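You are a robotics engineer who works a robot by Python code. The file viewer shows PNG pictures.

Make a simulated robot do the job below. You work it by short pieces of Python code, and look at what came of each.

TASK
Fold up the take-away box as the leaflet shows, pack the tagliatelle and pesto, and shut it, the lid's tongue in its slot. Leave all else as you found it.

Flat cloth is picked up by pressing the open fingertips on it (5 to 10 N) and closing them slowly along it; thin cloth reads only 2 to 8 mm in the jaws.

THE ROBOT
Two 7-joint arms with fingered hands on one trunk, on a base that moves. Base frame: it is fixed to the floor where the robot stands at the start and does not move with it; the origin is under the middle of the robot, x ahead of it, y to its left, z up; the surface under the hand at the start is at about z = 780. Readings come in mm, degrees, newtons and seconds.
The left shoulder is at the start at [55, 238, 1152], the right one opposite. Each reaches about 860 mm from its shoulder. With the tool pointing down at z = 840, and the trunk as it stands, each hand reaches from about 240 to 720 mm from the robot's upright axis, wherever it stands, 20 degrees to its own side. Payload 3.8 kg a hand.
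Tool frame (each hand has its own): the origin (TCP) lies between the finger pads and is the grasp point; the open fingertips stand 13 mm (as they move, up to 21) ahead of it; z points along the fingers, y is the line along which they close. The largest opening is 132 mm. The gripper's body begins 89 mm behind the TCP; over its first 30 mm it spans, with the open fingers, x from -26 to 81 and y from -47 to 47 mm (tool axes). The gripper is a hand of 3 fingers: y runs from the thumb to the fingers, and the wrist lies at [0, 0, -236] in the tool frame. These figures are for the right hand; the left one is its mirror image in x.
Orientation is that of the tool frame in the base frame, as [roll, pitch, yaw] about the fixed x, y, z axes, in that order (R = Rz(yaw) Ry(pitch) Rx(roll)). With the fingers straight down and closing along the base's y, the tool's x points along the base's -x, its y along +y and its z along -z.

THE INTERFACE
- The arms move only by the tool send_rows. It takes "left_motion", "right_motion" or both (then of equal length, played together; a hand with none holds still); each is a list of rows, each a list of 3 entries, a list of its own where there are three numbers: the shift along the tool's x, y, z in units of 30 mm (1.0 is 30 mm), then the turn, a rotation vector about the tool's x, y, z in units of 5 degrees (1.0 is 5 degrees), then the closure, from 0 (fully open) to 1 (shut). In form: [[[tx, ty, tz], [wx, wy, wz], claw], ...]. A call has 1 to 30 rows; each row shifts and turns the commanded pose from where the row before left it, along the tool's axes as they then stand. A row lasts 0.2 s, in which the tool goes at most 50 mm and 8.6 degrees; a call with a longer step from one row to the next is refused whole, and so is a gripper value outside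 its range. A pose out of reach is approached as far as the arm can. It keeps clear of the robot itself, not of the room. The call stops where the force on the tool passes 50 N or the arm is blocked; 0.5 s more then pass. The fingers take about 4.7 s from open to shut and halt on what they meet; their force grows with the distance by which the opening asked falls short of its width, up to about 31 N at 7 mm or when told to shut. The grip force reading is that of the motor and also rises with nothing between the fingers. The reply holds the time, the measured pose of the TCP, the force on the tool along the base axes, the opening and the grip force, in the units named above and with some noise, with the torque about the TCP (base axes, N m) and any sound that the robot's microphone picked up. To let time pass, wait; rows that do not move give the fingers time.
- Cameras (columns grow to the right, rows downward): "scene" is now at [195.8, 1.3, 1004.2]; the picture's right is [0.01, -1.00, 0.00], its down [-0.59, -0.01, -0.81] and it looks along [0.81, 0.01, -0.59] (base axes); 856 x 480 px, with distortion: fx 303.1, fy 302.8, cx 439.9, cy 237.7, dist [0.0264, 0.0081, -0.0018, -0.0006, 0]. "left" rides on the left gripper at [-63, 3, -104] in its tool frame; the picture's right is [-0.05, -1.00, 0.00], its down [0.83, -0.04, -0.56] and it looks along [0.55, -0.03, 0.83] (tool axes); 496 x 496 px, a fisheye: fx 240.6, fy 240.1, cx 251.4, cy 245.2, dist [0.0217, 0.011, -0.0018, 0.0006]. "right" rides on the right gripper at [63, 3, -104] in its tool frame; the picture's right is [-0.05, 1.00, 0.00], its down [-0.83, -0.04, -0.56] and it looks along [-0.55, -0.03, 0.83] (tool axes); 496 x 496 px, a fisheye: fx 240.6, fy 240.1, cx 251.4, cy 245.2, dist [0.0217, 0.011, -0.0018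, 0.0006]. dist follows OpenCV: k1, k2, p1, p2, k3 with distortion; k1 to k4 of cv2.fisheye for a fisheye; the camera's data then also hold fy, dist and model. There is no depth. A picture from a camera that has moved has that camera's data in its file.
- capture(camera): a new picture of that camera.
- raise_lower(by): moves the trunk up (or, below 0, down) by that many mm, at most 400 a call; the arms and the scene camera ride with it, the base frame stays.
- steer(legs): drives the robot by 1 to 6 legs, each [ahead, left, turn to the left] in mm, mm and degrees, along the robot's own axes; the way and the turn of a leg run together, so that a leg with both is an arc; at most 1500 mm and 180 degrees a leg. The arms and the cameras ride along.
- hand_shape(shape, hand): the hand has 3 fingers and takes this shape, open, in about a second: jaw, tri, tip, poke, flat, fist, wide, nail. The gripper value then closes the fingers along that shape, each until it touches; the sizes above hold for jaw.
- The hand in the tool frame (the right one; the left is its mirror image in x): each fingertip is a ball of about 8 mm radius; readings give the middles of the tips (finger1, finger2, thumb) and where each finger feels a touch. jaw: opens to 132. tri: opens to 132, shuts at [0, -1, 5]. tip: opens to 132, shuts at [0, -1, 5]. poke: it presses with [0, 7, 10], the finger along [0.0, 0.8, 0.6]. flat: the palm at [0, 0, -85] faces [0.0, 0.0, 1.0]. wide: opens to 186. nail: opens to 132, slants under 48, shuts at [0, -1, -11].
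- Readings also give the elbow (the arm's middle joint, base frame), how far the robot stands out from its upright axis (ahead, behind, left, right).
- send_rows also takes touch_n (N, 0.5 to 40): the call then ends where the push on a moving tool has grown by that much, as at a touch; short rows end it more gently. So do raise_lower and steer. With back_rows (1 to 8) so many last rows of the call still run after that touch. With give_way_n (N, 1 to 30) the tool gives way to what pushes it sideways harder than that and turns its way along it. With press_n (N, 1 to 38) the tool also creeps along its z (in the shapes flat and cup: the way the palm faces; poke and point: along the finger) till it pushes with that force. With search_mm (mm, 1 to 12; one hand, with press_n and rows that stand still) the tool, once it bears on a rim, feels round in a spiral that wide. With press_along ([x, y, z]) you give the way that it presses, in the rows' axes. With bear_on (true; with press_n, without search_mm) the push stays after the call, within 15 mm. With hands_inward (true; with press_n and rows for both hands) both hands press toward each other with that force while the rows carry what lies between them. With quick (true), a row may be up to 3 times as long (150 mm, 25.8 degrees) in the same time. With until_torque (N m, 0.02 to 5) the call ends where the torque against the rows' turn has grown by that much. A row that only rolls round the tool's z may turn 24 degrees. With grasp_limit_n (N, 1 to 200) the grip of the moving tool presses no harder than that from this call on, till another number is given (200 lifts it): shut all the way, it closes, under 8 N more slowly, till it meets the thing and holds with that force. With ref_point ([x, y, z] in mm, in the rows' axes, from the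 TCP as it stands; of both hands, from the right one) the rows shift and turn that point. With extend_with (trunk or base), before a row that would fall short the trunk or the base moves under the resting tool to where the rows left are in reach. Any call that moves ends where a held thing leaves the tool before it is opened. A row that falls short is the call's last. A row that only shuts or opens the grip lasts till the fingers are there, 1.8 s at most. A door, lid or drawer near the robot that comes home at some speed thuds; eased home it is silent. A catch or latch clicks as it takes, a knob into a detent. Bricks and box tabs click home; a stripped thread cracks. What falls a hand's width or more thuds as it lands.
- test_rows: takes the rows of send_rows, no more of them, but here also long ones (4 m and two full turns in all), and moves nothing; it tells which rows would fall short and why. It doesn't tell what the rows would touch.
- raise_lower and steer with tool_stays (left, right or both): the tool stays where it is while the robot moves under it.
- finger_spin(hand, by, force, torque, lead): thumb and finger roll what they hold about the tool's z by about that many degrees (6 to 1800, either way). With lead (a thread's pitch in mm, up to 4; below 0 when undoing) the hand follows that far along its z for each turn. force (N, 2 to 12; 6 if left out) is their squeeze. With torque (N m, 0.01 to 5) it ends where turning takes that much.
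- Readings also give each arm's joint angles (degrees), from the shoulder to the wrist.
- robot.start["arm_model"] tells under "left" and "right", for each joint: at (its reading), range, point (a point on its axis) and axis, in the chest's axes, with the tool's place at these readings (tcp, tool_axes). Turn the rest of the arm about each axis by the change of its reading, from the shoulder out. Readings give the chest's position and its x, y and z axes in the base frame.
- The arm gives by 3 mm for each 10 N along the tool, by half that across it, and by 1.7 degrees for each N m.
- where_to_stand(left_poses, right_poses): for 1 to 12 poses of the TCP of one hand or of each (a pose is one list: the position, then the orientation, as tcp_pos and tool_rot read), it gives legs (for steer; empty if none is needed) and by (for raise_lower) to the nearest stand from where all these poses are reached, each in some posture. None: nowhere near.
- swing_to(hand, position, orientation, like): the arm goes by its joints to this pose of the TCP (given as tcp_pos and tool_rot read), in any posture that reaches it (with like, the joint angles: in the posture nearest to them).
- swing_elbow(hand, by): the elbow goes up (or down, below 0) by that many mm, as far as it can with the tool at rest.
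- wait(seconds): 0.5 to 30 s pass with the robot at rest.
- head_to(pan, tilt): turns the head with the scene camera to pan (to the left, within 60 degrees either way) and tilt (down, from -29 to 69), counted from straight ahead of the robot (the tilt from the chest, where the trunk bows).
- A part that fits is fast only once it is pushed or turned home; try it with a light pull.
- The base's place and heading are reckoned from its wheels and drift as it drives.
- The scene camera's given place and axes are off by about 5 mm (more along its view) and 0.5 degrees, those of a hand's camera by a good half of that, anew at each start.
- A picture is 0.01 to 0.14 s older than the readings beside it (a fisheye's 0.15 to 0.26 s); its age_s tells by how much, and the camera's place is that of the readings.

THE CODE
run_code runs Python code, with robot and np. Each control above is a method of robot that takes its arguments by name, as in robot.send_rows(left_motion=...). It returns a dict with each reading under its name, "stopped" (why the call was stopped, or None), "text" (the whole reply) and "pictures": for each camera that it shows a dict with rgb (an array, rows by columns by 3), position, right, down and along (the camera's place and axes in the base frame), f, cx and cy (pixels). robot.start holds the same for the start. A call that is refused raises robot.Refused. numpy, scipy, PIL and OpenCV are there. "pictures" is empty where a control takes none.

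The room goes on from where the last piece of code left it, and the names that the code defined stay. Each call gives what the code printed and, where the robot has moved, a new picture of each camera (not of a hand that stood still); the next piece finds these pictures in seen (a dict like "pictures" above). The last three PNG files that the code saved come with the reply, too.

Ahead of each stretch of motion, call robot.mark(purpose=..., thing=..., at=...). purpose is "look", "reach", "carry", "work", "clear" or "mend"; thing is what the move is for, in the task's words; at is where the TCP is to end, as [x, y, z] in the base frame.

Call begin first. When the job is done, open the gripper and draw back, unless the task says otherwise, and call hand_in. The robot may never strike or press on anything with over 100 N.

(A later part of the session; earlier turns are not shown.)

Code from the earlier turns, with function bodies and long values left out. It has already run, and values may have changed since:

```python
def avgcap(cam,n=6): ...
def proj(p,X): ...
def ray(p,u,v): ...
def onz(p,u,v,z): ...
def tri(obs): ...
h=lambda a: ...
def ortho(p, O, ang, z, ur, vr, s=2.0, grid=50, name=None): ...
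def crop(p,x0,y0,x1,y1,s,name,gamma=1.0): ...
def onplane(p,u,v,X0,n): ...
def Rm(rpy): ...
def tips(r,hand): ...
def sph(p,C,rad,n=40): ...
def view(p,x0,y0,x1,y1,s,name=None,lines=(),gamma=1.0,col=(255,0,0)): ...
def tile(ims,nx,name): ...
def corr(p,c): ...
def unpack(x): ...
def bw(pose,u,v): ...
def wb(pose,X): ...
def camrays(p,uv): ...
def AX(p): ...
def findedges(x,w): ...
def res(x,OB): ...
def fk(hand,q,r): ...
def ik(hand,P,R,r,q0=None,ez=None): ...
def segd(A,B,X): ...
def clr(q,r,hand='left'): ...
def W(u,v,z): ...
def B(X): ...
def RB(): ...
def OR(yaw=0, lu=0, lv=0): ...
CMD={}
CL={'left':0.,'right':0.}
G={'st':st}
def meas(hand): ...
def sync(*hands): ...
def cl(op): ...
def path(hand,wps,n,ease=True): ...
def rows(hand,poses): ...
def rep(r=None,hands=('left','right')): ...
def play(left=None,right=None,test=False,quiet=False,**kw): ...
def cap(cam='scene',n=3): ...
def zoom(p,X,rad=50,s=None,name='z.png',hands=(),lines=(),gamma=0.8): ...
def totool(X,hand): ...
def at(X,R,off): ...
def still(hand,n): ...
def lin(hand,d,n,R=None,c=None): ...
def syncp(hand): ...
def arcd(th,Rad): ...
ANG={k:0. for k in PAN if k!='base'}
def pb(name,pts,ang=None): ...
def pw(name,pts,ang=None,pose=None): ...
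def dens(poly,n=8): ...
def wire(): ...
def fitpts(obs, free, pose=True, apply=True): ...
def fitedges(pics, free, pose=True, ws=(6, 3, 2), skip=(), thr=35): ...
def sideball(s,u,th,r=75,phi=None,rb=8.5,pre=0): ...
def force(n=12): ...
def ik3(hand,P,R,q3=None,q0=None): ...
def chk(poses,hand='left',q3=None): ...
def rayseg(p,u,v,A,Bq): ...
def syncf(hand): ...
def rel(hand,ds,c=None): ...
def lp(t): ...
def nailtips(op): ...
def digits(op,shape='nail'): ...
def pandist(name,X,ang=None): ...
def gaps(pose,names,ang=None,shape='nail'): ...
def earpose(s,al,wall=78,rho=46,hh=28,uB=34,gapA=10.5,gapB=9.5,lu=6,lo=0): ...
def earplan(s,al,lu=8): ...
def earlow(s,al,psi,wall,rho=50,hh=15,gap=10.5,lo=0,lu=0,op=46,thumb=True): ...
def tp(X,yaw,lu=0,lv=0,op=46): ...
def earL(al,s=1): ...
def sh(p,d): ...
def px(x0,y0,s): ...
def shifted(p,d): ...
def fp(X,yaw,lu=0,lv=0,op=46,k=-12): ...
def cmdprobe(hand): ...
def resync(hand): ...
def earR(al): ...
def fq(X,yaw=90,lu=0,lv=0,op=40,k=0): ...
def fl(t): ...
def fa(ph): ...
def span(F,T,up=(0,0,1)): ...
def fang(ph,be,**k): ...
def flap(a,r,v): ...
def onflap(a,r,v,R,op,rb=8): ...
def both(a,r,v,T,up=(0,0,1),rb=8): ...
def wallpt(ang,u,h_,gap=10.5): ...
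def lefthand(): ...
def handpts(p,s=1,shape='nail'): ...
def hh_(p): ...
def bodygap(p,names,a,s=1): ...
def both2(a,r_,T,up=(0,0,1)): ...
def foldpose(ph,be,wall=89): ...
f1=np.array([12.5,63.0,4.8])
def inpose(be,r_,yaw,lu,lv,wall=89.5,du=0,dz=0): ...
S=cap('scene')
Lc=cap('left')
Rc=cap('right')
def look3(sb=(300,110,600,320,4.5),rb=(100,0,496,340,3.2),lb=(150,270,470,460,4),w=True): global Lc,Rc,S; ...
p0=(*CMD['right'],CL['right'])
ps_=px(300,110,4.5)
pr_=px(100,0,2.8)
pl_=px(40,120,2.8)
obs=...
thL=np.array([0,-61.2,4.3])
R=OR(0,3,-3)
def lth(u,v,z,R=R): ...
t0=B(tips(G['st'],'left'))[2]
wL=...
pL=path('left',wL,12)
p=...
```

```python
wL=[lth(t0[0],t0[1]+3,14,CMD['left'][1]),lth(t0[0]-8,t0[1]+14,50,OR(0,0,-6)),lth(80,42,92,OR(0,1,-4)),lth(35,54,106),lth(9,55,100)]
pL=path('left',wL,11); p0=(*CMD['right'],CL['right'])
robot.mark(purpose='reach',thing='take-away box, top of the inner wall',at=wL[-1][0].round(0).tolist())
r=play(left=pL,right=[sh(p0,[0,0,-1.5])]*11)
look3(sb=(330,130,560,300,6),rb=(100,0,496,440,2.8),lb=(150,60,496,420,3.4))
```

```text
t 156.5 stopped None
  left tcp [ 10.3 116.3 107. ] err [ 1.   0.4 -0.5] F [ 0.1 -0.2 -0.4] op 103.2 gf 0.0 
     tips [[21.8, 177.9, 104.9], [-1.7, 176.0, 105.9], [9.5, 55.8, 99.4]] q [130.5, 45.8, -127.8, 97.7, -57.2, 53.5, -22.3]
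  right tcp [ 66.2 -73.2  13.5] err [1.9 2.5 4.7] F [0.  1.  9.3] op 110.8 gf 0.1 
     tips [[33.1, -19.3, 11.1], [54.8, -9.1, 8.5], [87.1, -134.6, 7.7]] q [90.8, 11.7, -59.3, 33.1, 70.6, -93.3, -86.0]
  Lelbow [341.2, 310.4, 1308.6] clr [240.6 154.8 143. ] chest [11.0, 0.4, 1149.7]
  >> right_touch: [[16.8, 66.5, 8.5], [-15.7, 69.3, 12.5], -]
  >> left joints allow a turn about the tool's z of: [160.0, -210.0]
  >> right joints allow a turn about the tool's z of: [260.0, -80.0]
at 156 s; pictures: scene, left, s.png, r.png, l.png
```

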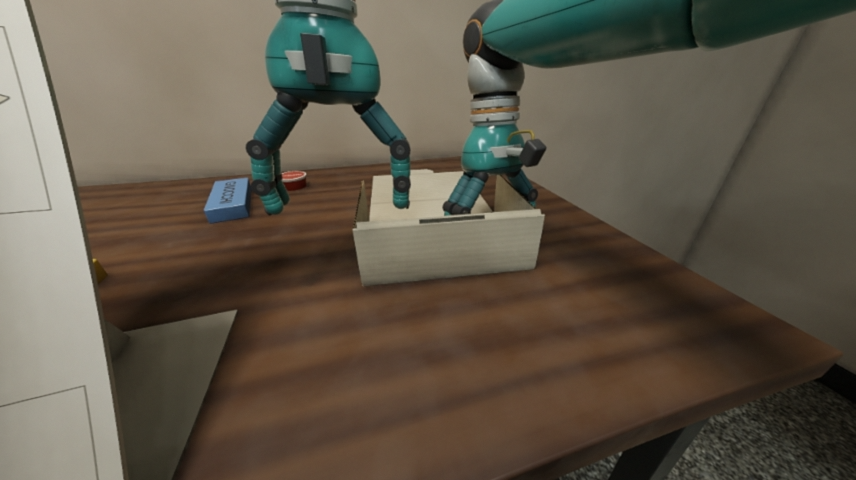

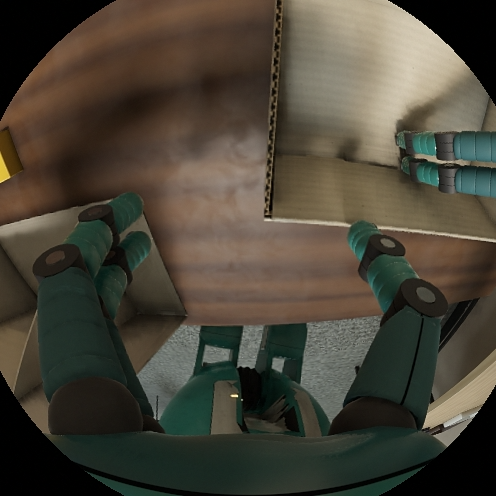

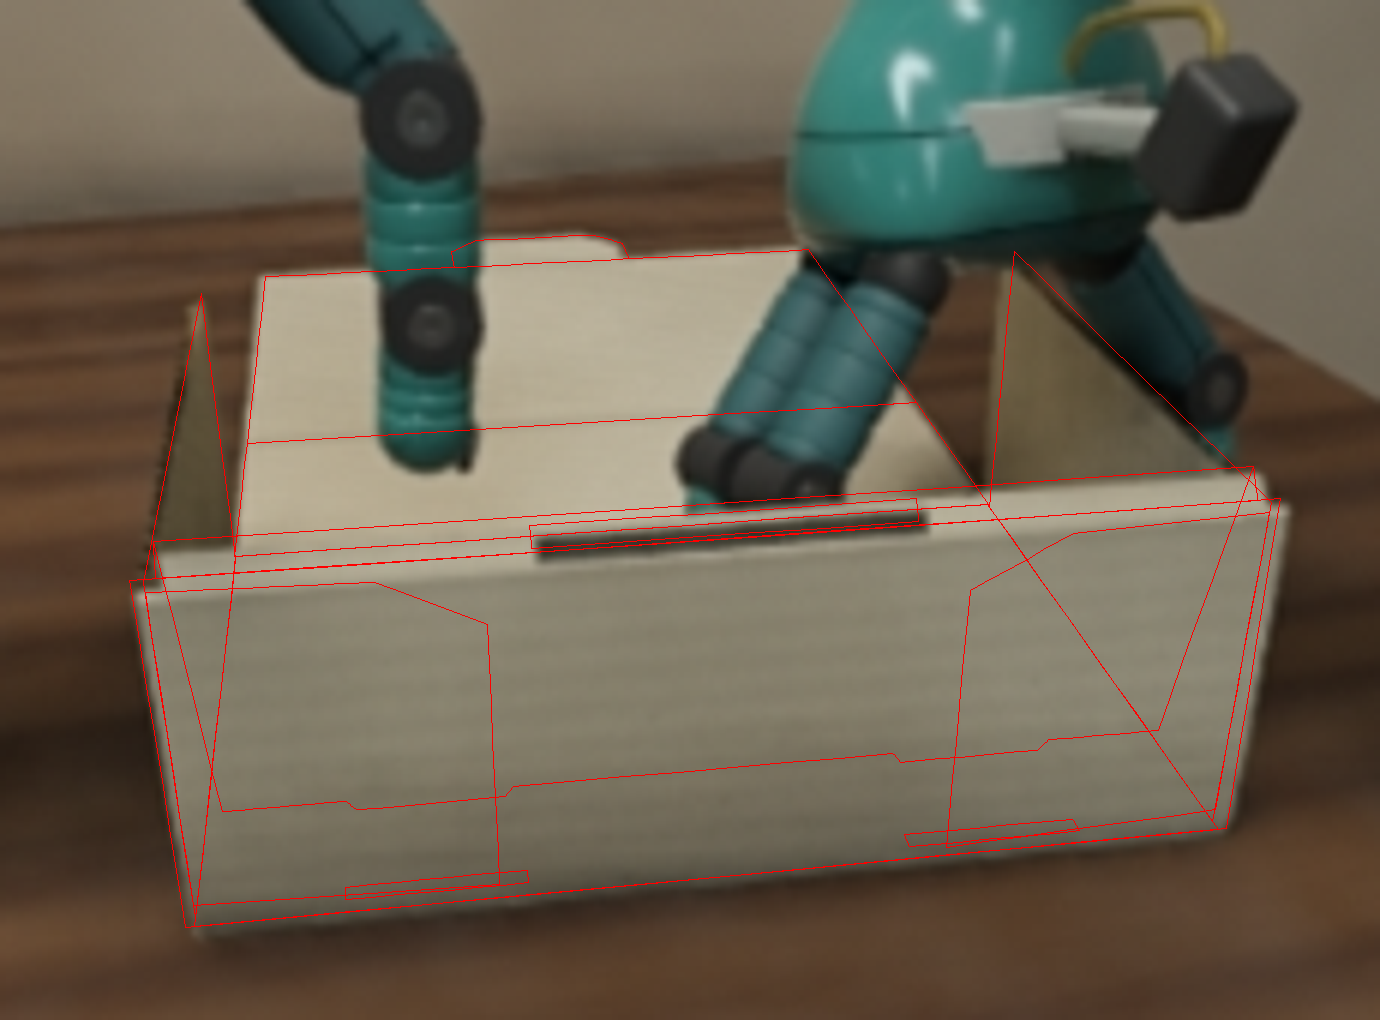

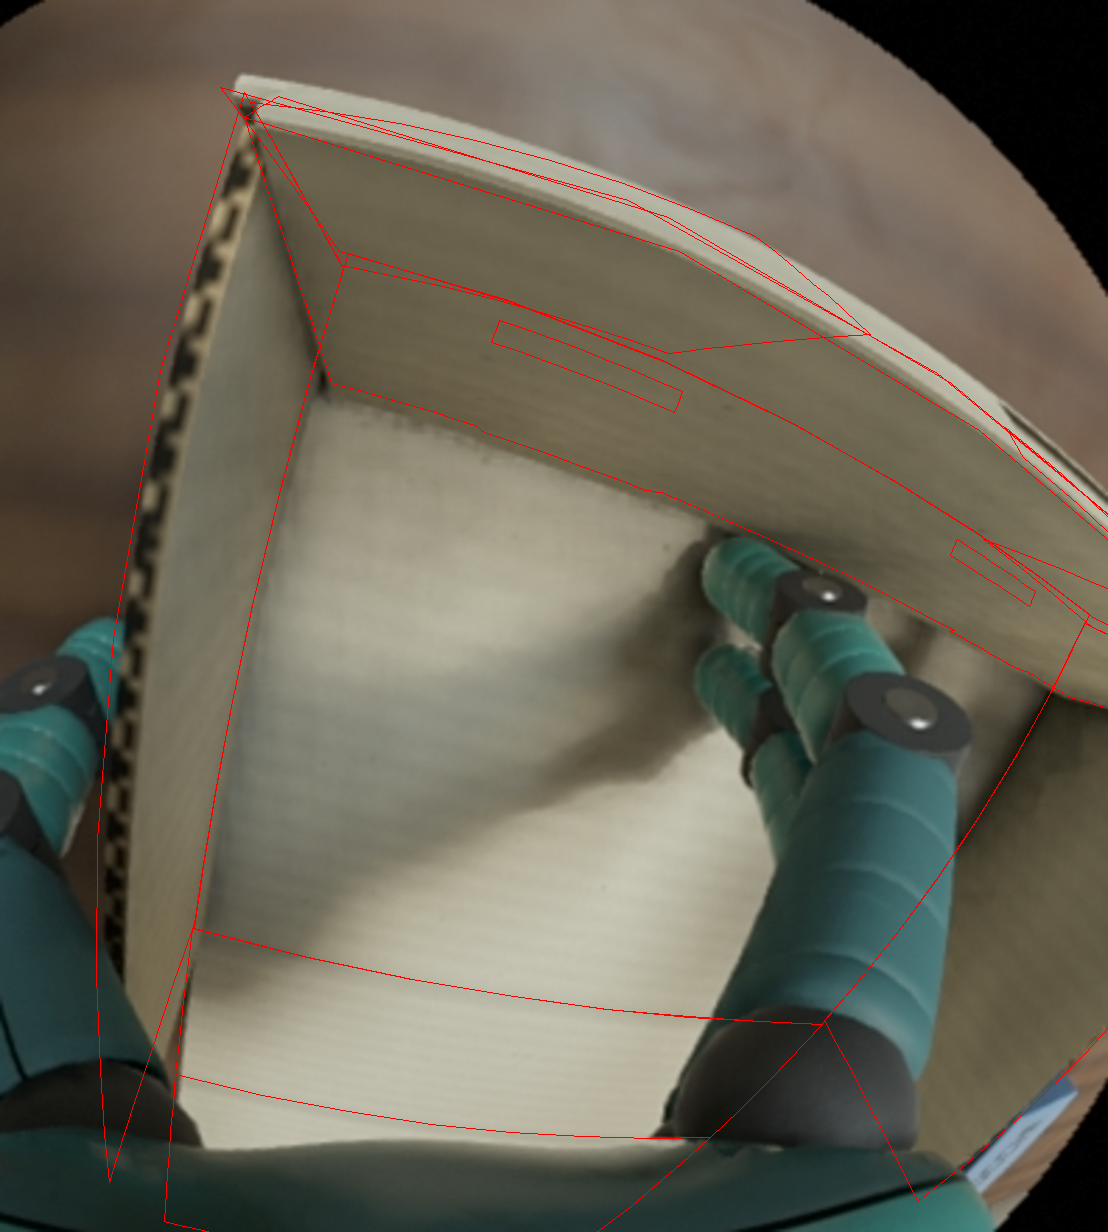

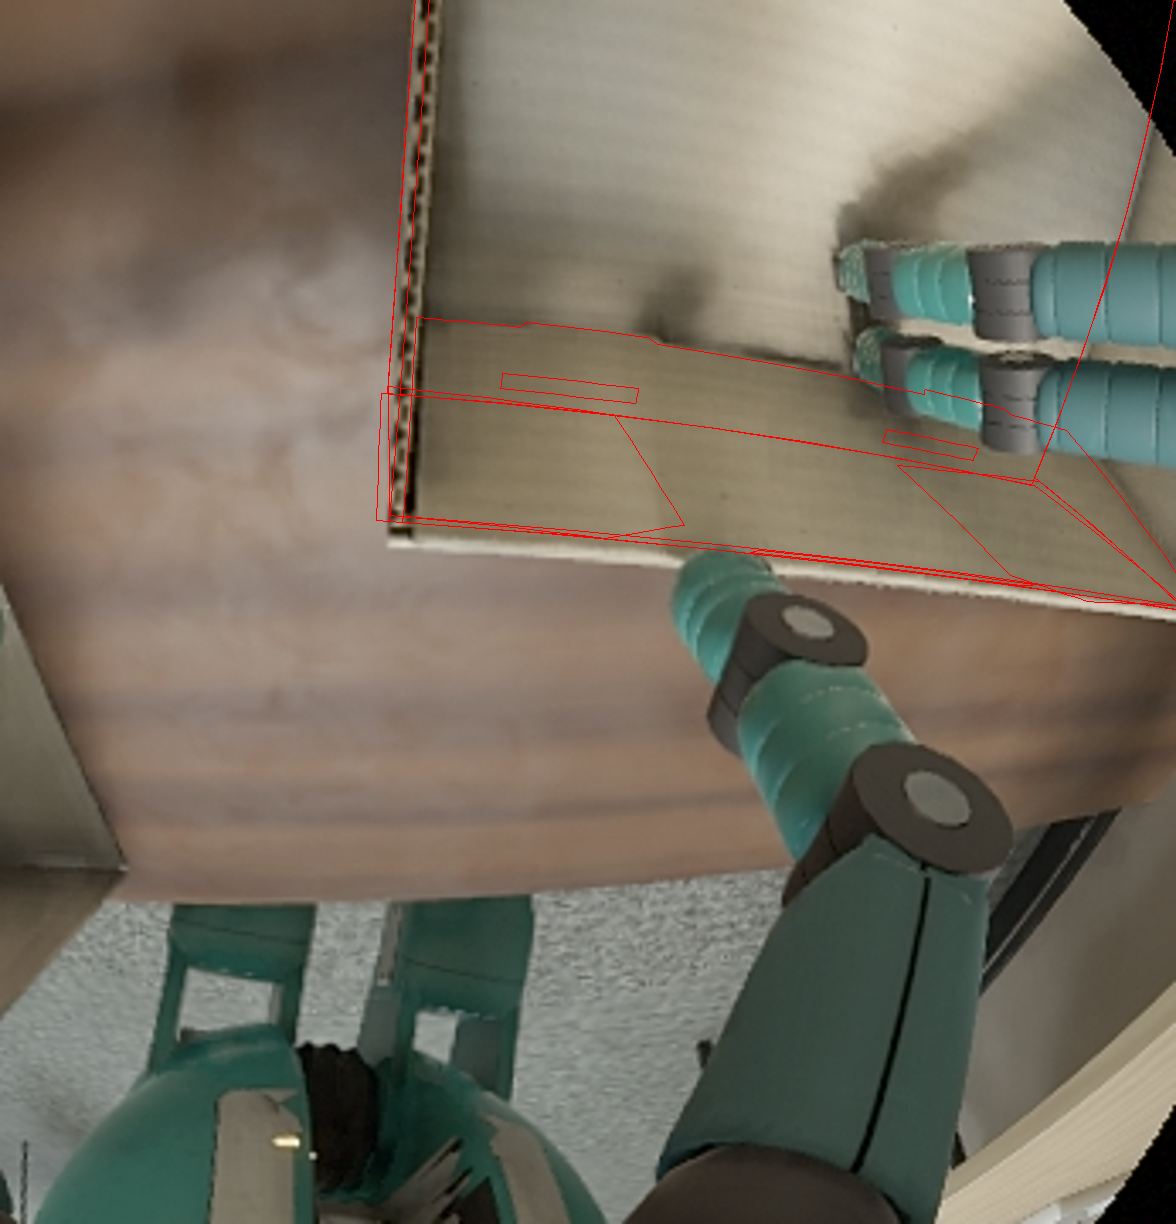

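```python
R=OR(0,3,0)
robot.mark(purpose='work',thing='take-away box, press top of the inner wall down',at=lth(7,55,86,R)[0].round(0).tolist())
r=play(left=path('left',[lth(4.3,55,90.5,R)],4),quiet=True)
p0=(*CMD['left'],CL['left'])
r=play(left=[sh(p0,[min(i,6)*0.45,0,0]) for i in range(10)],press_n=14,bear_on=True)
resync('left')
ANG.update(front=89.5,spine=60,inner=102)
look3(sb=(330,130,560,300,6),rb=(100,0,496,300,3.4),lb=(230,100,496,280,5),w=False)
```

```text
t 160.3 stopped None
  left tcp [  5.9 115.4  90.5] err [-1.3 -0.8 -4.3] F [-2.6  4.3 13.7] op 104.5 gf 0.1 
     tips [[18.0, 176.5, 83.4], [-5.5, 174.9, 84.7], [4.7, 54.5, 87.8]] q [128.0, 48.2, -127.4, 100.0, -59.0, 48.4, -22.9]
  right tcp [ 65.3 -73.5  14.4] err [1.  2.2 5.6] F [ 0.7  2.4 10.7] op 111.0 gf 0.1 
     tips [[31.6, -17.9, 12.7], [54.3, -11.4, 7.9], [86.1, -133.1, 8.8]] q [90.8, 11.7, -59.2, 33.0, 70.7, -93.2, -85.9]
  Lelbow [340.5, 324.3, 1298.0] clr [233.3 134.  130.6] chest [9.3, 1.3, 1150.7]
  >> left_mean force: [-3.86, 3.71, 14.05]
  >> left_still pressing with: 14
  >> left_touch: [-, -, [-0.1, -67.2, 13.4]]
  >> right_mean force: [0.83, 2.36, 10.45]
  >> right_touch: [[15.3, 68.5, 10.1], [-16.1, 67.2, 13.3], [-4.2, -39.9, -62.0]]
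  >> left joints allow a turn about the tool's z of: [160.0, -210.0]
at 160 s; pictures: scene, left, s.png, r.png, l.png
```

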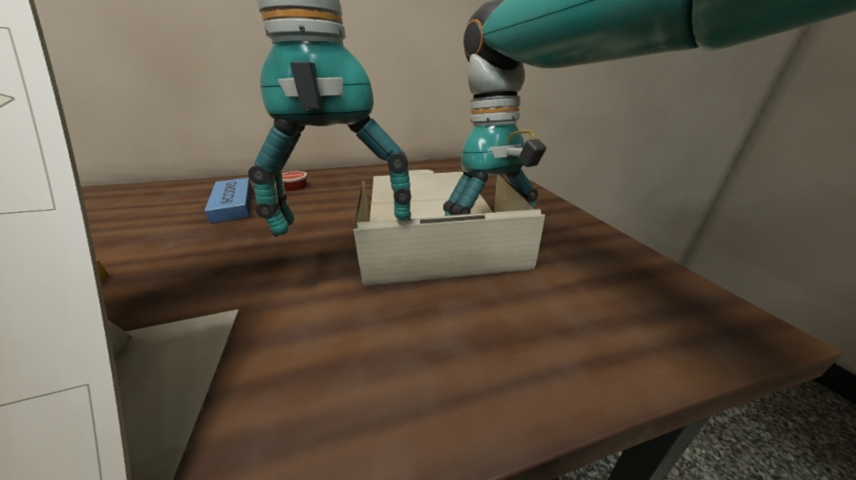

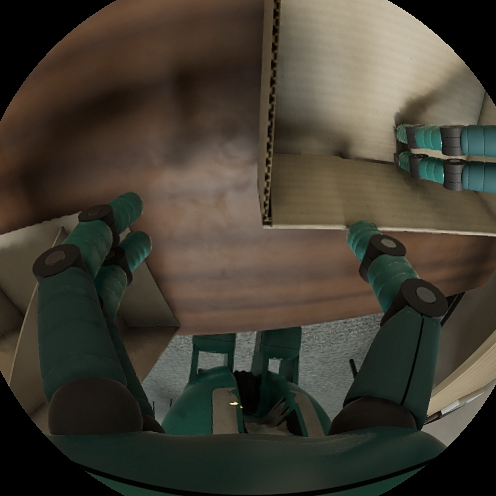

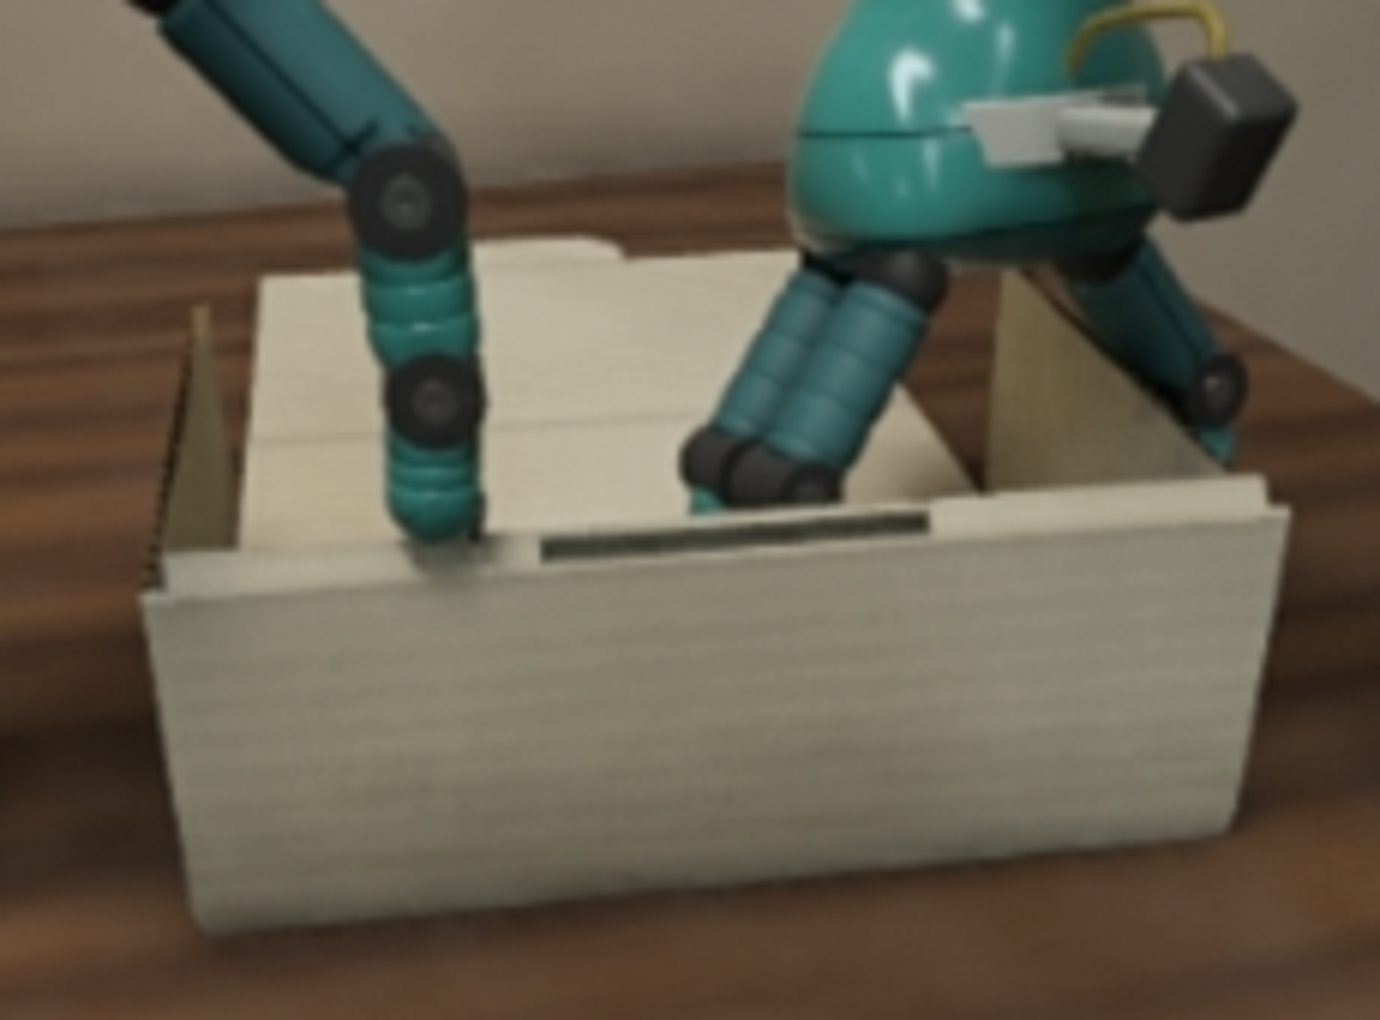

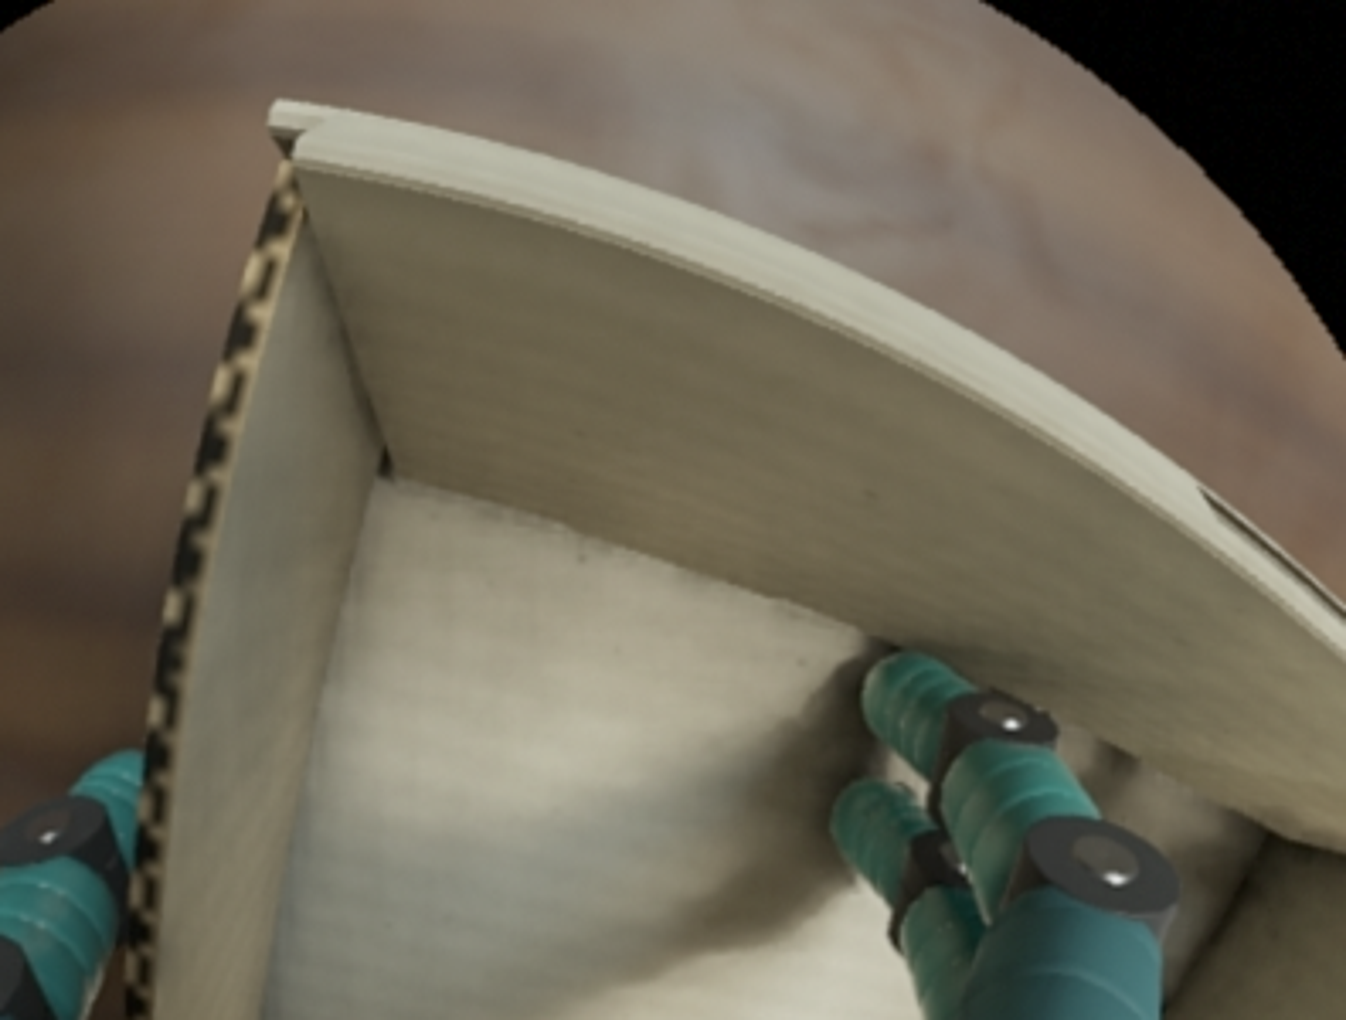

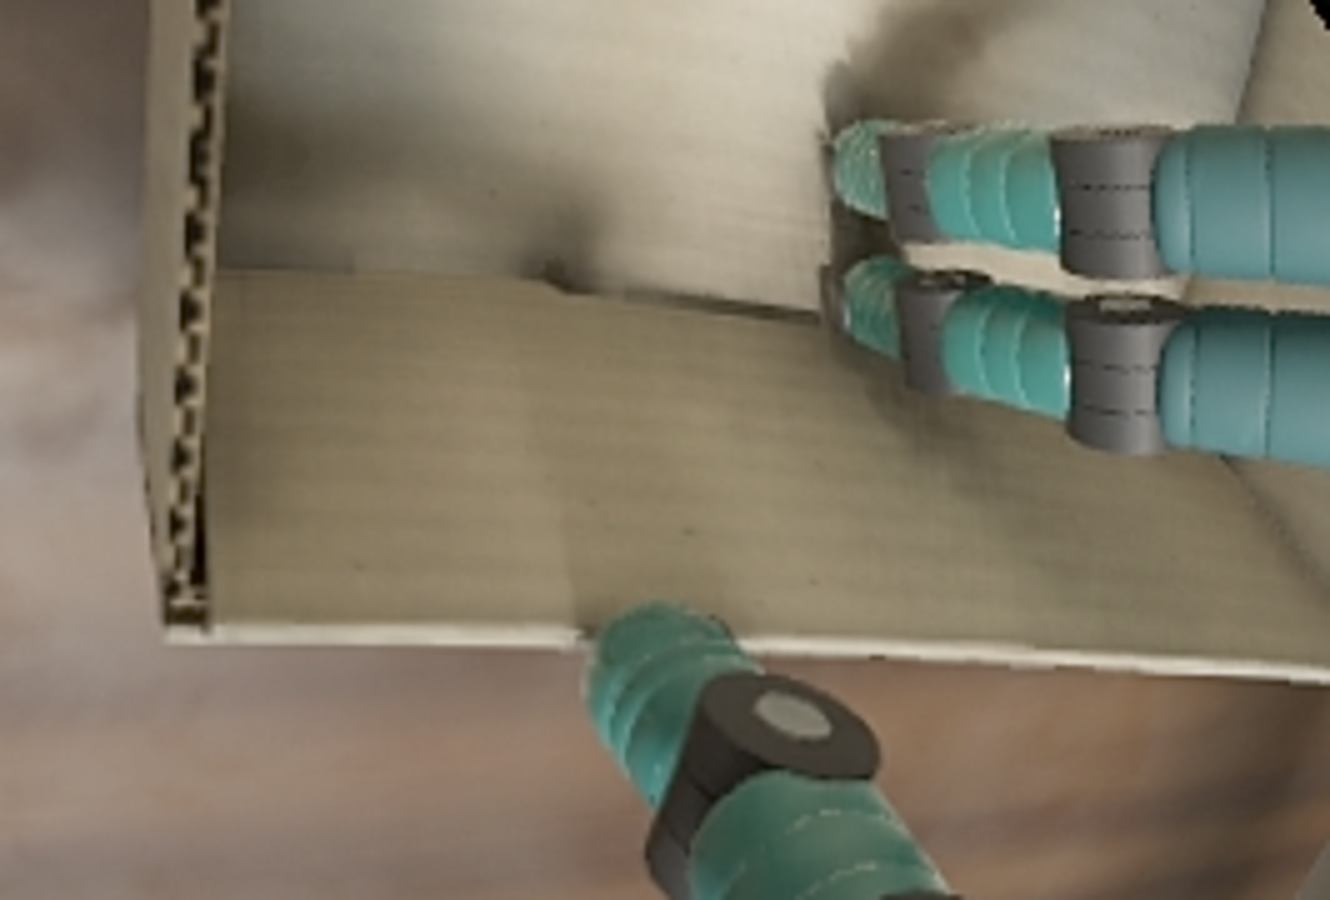

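```python
R=OR(20,9,0)
p=(at(W(30,-22,20),R,f1),R,cl(110)); print(gaps(p,['sideR'],dict(ANG,sideR=90)))
r=play(right=path('right',[p],4),quiet=True)
resync('left')
p0=(*CMD['left'],CL['left'])
r=play(left=[sh(p0,[min(i,6)*0.4,min(i,6)*0.6,0]) for i in range(10)],press_n=28,bear_on=True)
resync('left')
look3(sb=(330,130,560,300,6),rb=(100,0,496,300,3.4),lb=(230,100,496,280,5),w=False)
```

```text
{'sideR': ['54@15', '59@15', '4@11']}
t 164.1 stopped None
  left tcp [ 11.3 116.7  85.4] err [ 2.6 -3.6  1. ] F [-1.9  2.4 24.2] op 104.6 gf 0.0 
     tips [[23.3, 177.6, 76.2], [-0.2, 176.0, 77.4], [10.2, 53.2, 85.8]] q [126.7, 49.5, -127.2, 100.1, -59.8, 46.2, -23.8]
  right tcp [ 64. -78.  19.] err [ 0.4 -1.1 -0.5] F [0.1 0.2 0.3] op 110.0 gf 0.0 
     tips [[31.0, -21.1, 19.0], [54.3, -15.2, 14.3], [83.8, -137.9, 12.2]] q [89.3, 15.0, -58.0, 39.2, 71.0, -93.7, -83.1]
  Lelbow [339.2, 332.5, 1289.6] clr [227.5 127.2 129.3] chest [10.9, -0.3, 1149.7]
  >> left_mean force: [-3.97, 3.32, 25.97]
  >> left_still pressing with: 28
  >> left_touch: [-, -, [2.3, -69.0, 12.7]]
  >> right_mean force: [0.73, 0.33, -0.13]
  >> right_touch: [[16.2, 68.9, 13.5], -, -]
  >> left joints allow a turn about the tool's z of: [160.0, -210.0]
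at 164 s; pictures: scene, right, left, s.png, r.png, l.png
```

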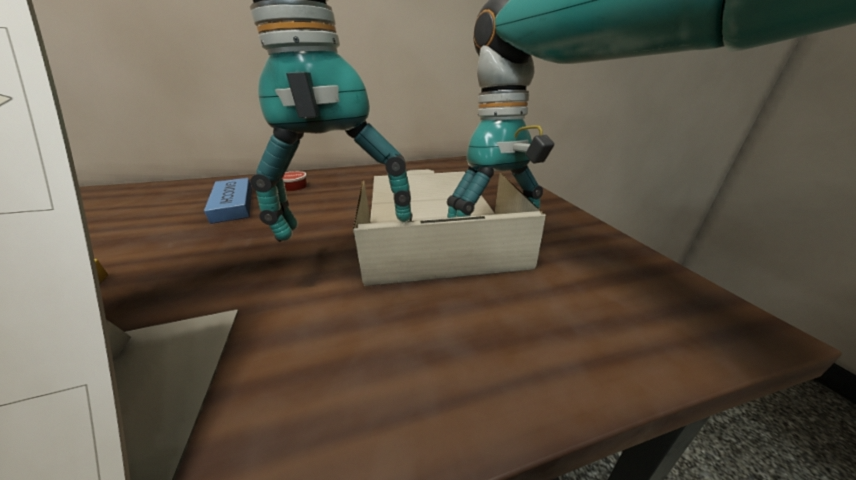

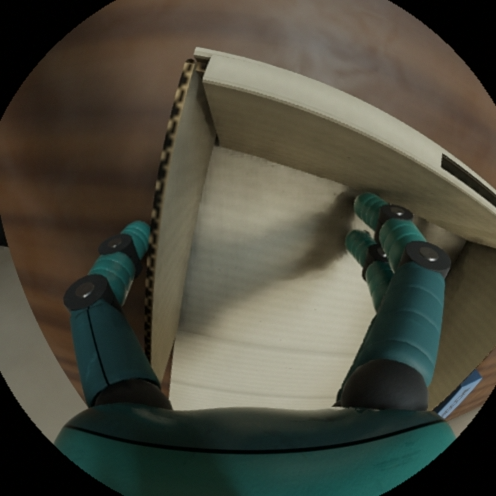

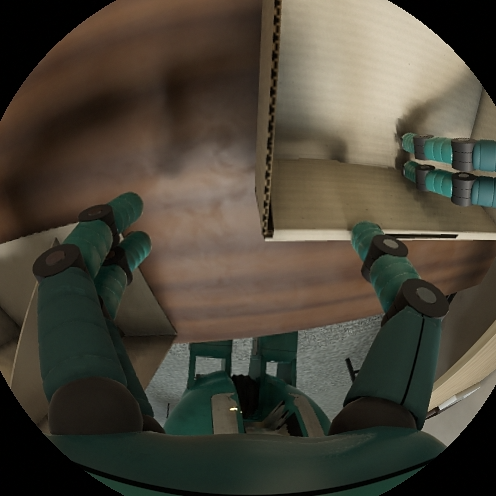

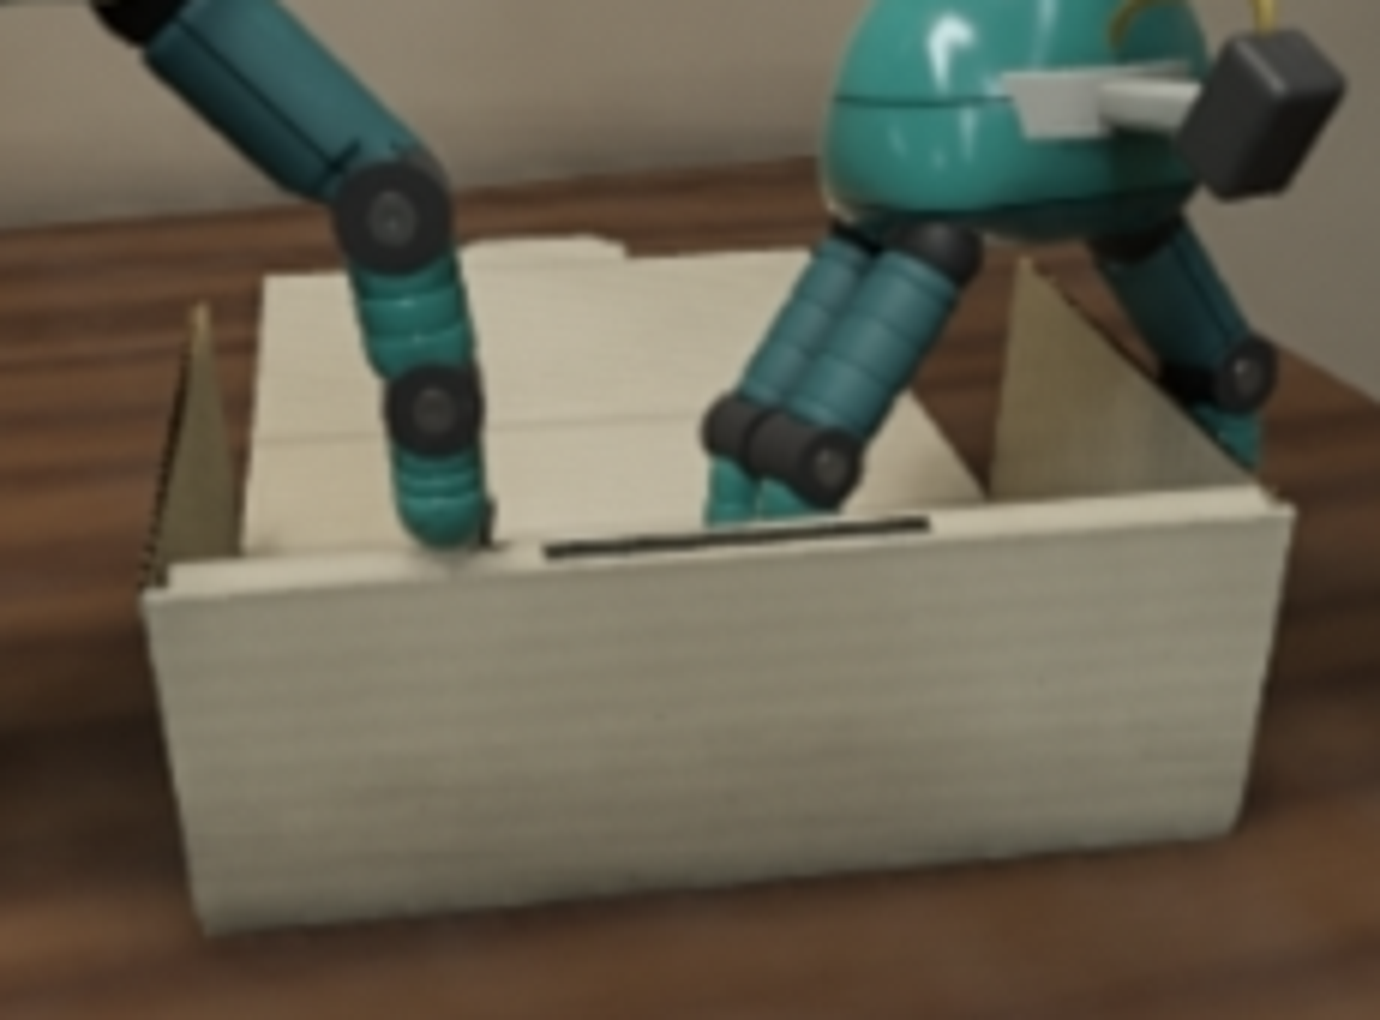

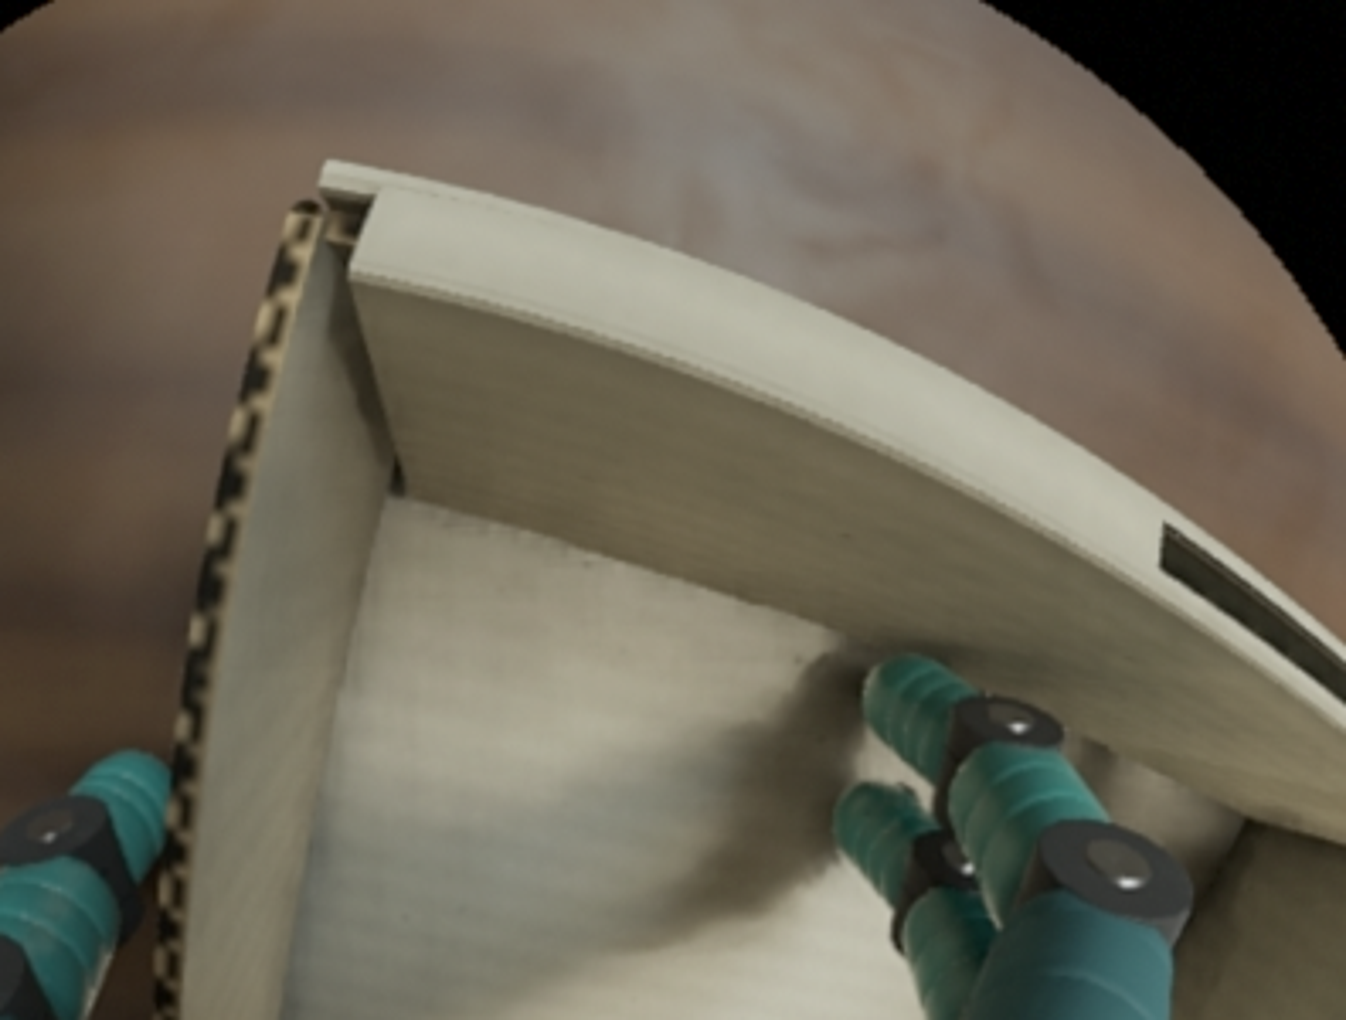

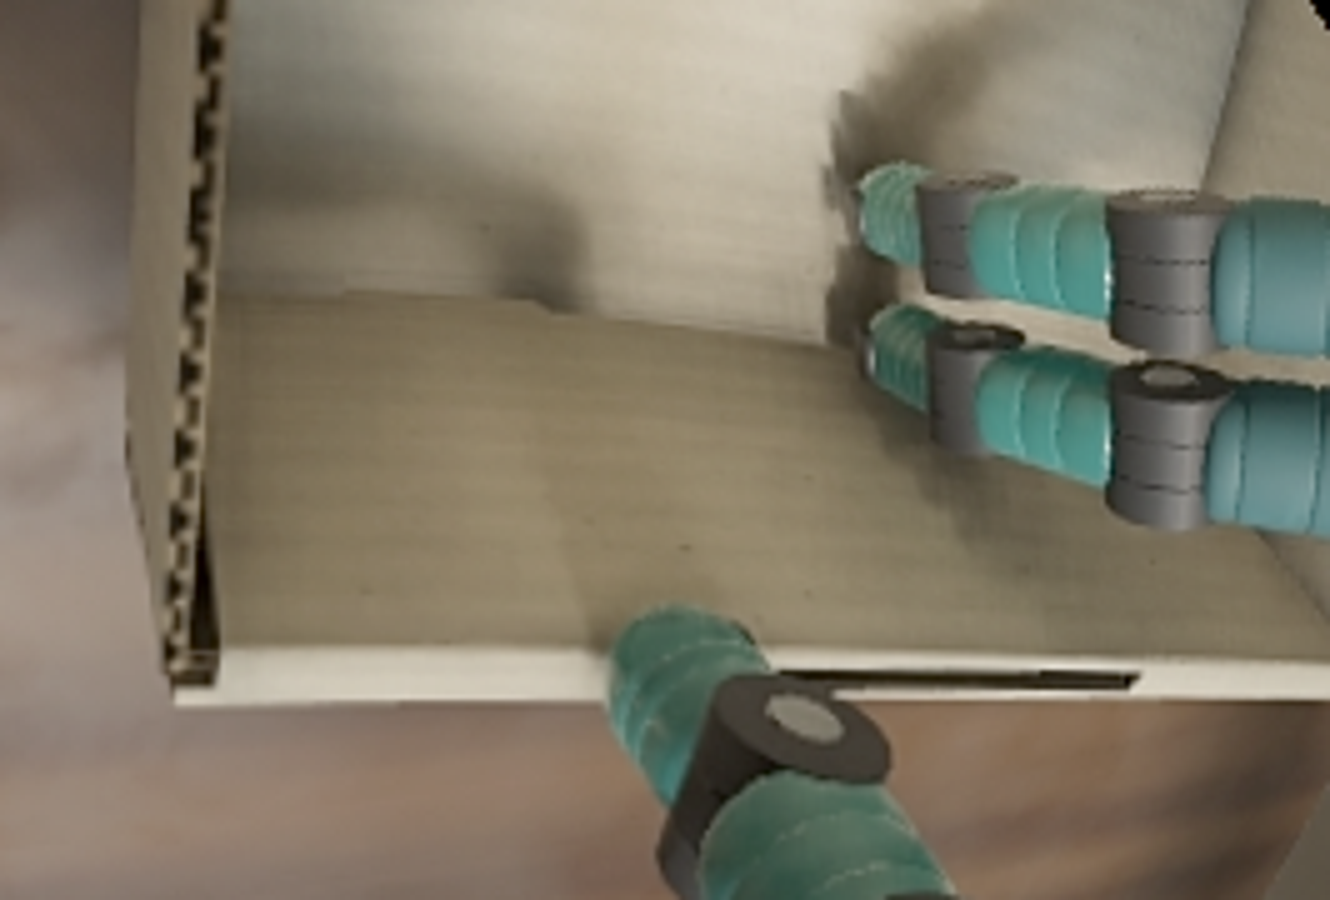

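```python
R=OR(20,9,0)
p=(at(W(14.5,-23,20),R,f1),R,cl(110))
robot.mark(purpose='work',thing='take-away box, tabs into their slots',at=p[0].round(0).tolist())
r=play(right=path('right',[p],8)+[p]*2)
look3(sb=(330,130,560,300,6),rb=(100,0,496,300,3.4),lb=(230,100,496,280,5),w=False)
```

```text
t 166.7 stopped None
  left tcp [  7.4 114.3  83.7] err [-0.8 -6.3  9.9] F [-6.5  0.7 27.9] op 103.7 gf 0.0 
     tips [[20.0, 175.0, 74.1], [-3.5, 173.6, 75.4], [5.8, 52.8, 84.0]] q [126.6, 49.5, -127.0, 100.4, -59.9, 45.9, -24.2]
  right tcp [ 51.8 -77.5  19.9] err [3.6 0.4 0.4] F [ 9.8  0.9 -0.3] op 108.9 gf 0.0 
     tips [[21.0, -23.0, 20.0], [43.3, -14.5, 15.0], [70.5, -137.7, 13.4]] q [86.7, 18.7, -57.5, 48.5, 70.7, -94.9, -77.5]
  Lelbow [340.3, 333.4, 1290.0] clr [227.2 126.3 128.9] chest [10.9, -0.2, 1149.7]
  >> left_mean force: [-6.69, 0.37, 28.49]
  >> left_still pressing with: 28
  >> left_touch: [-, -, [2.3, -67.8, 12.2]]
  >> right_mean force: [8.97, 2.25, -0.06]
  >> right_touch: [[15.7, 65.5, 13.2], -, -]
  >> right joints allow a turn about the tool's z of: [260.0, -90.0]
at 167 s; pictures: scene, right, s.png, r.png, l.png
```

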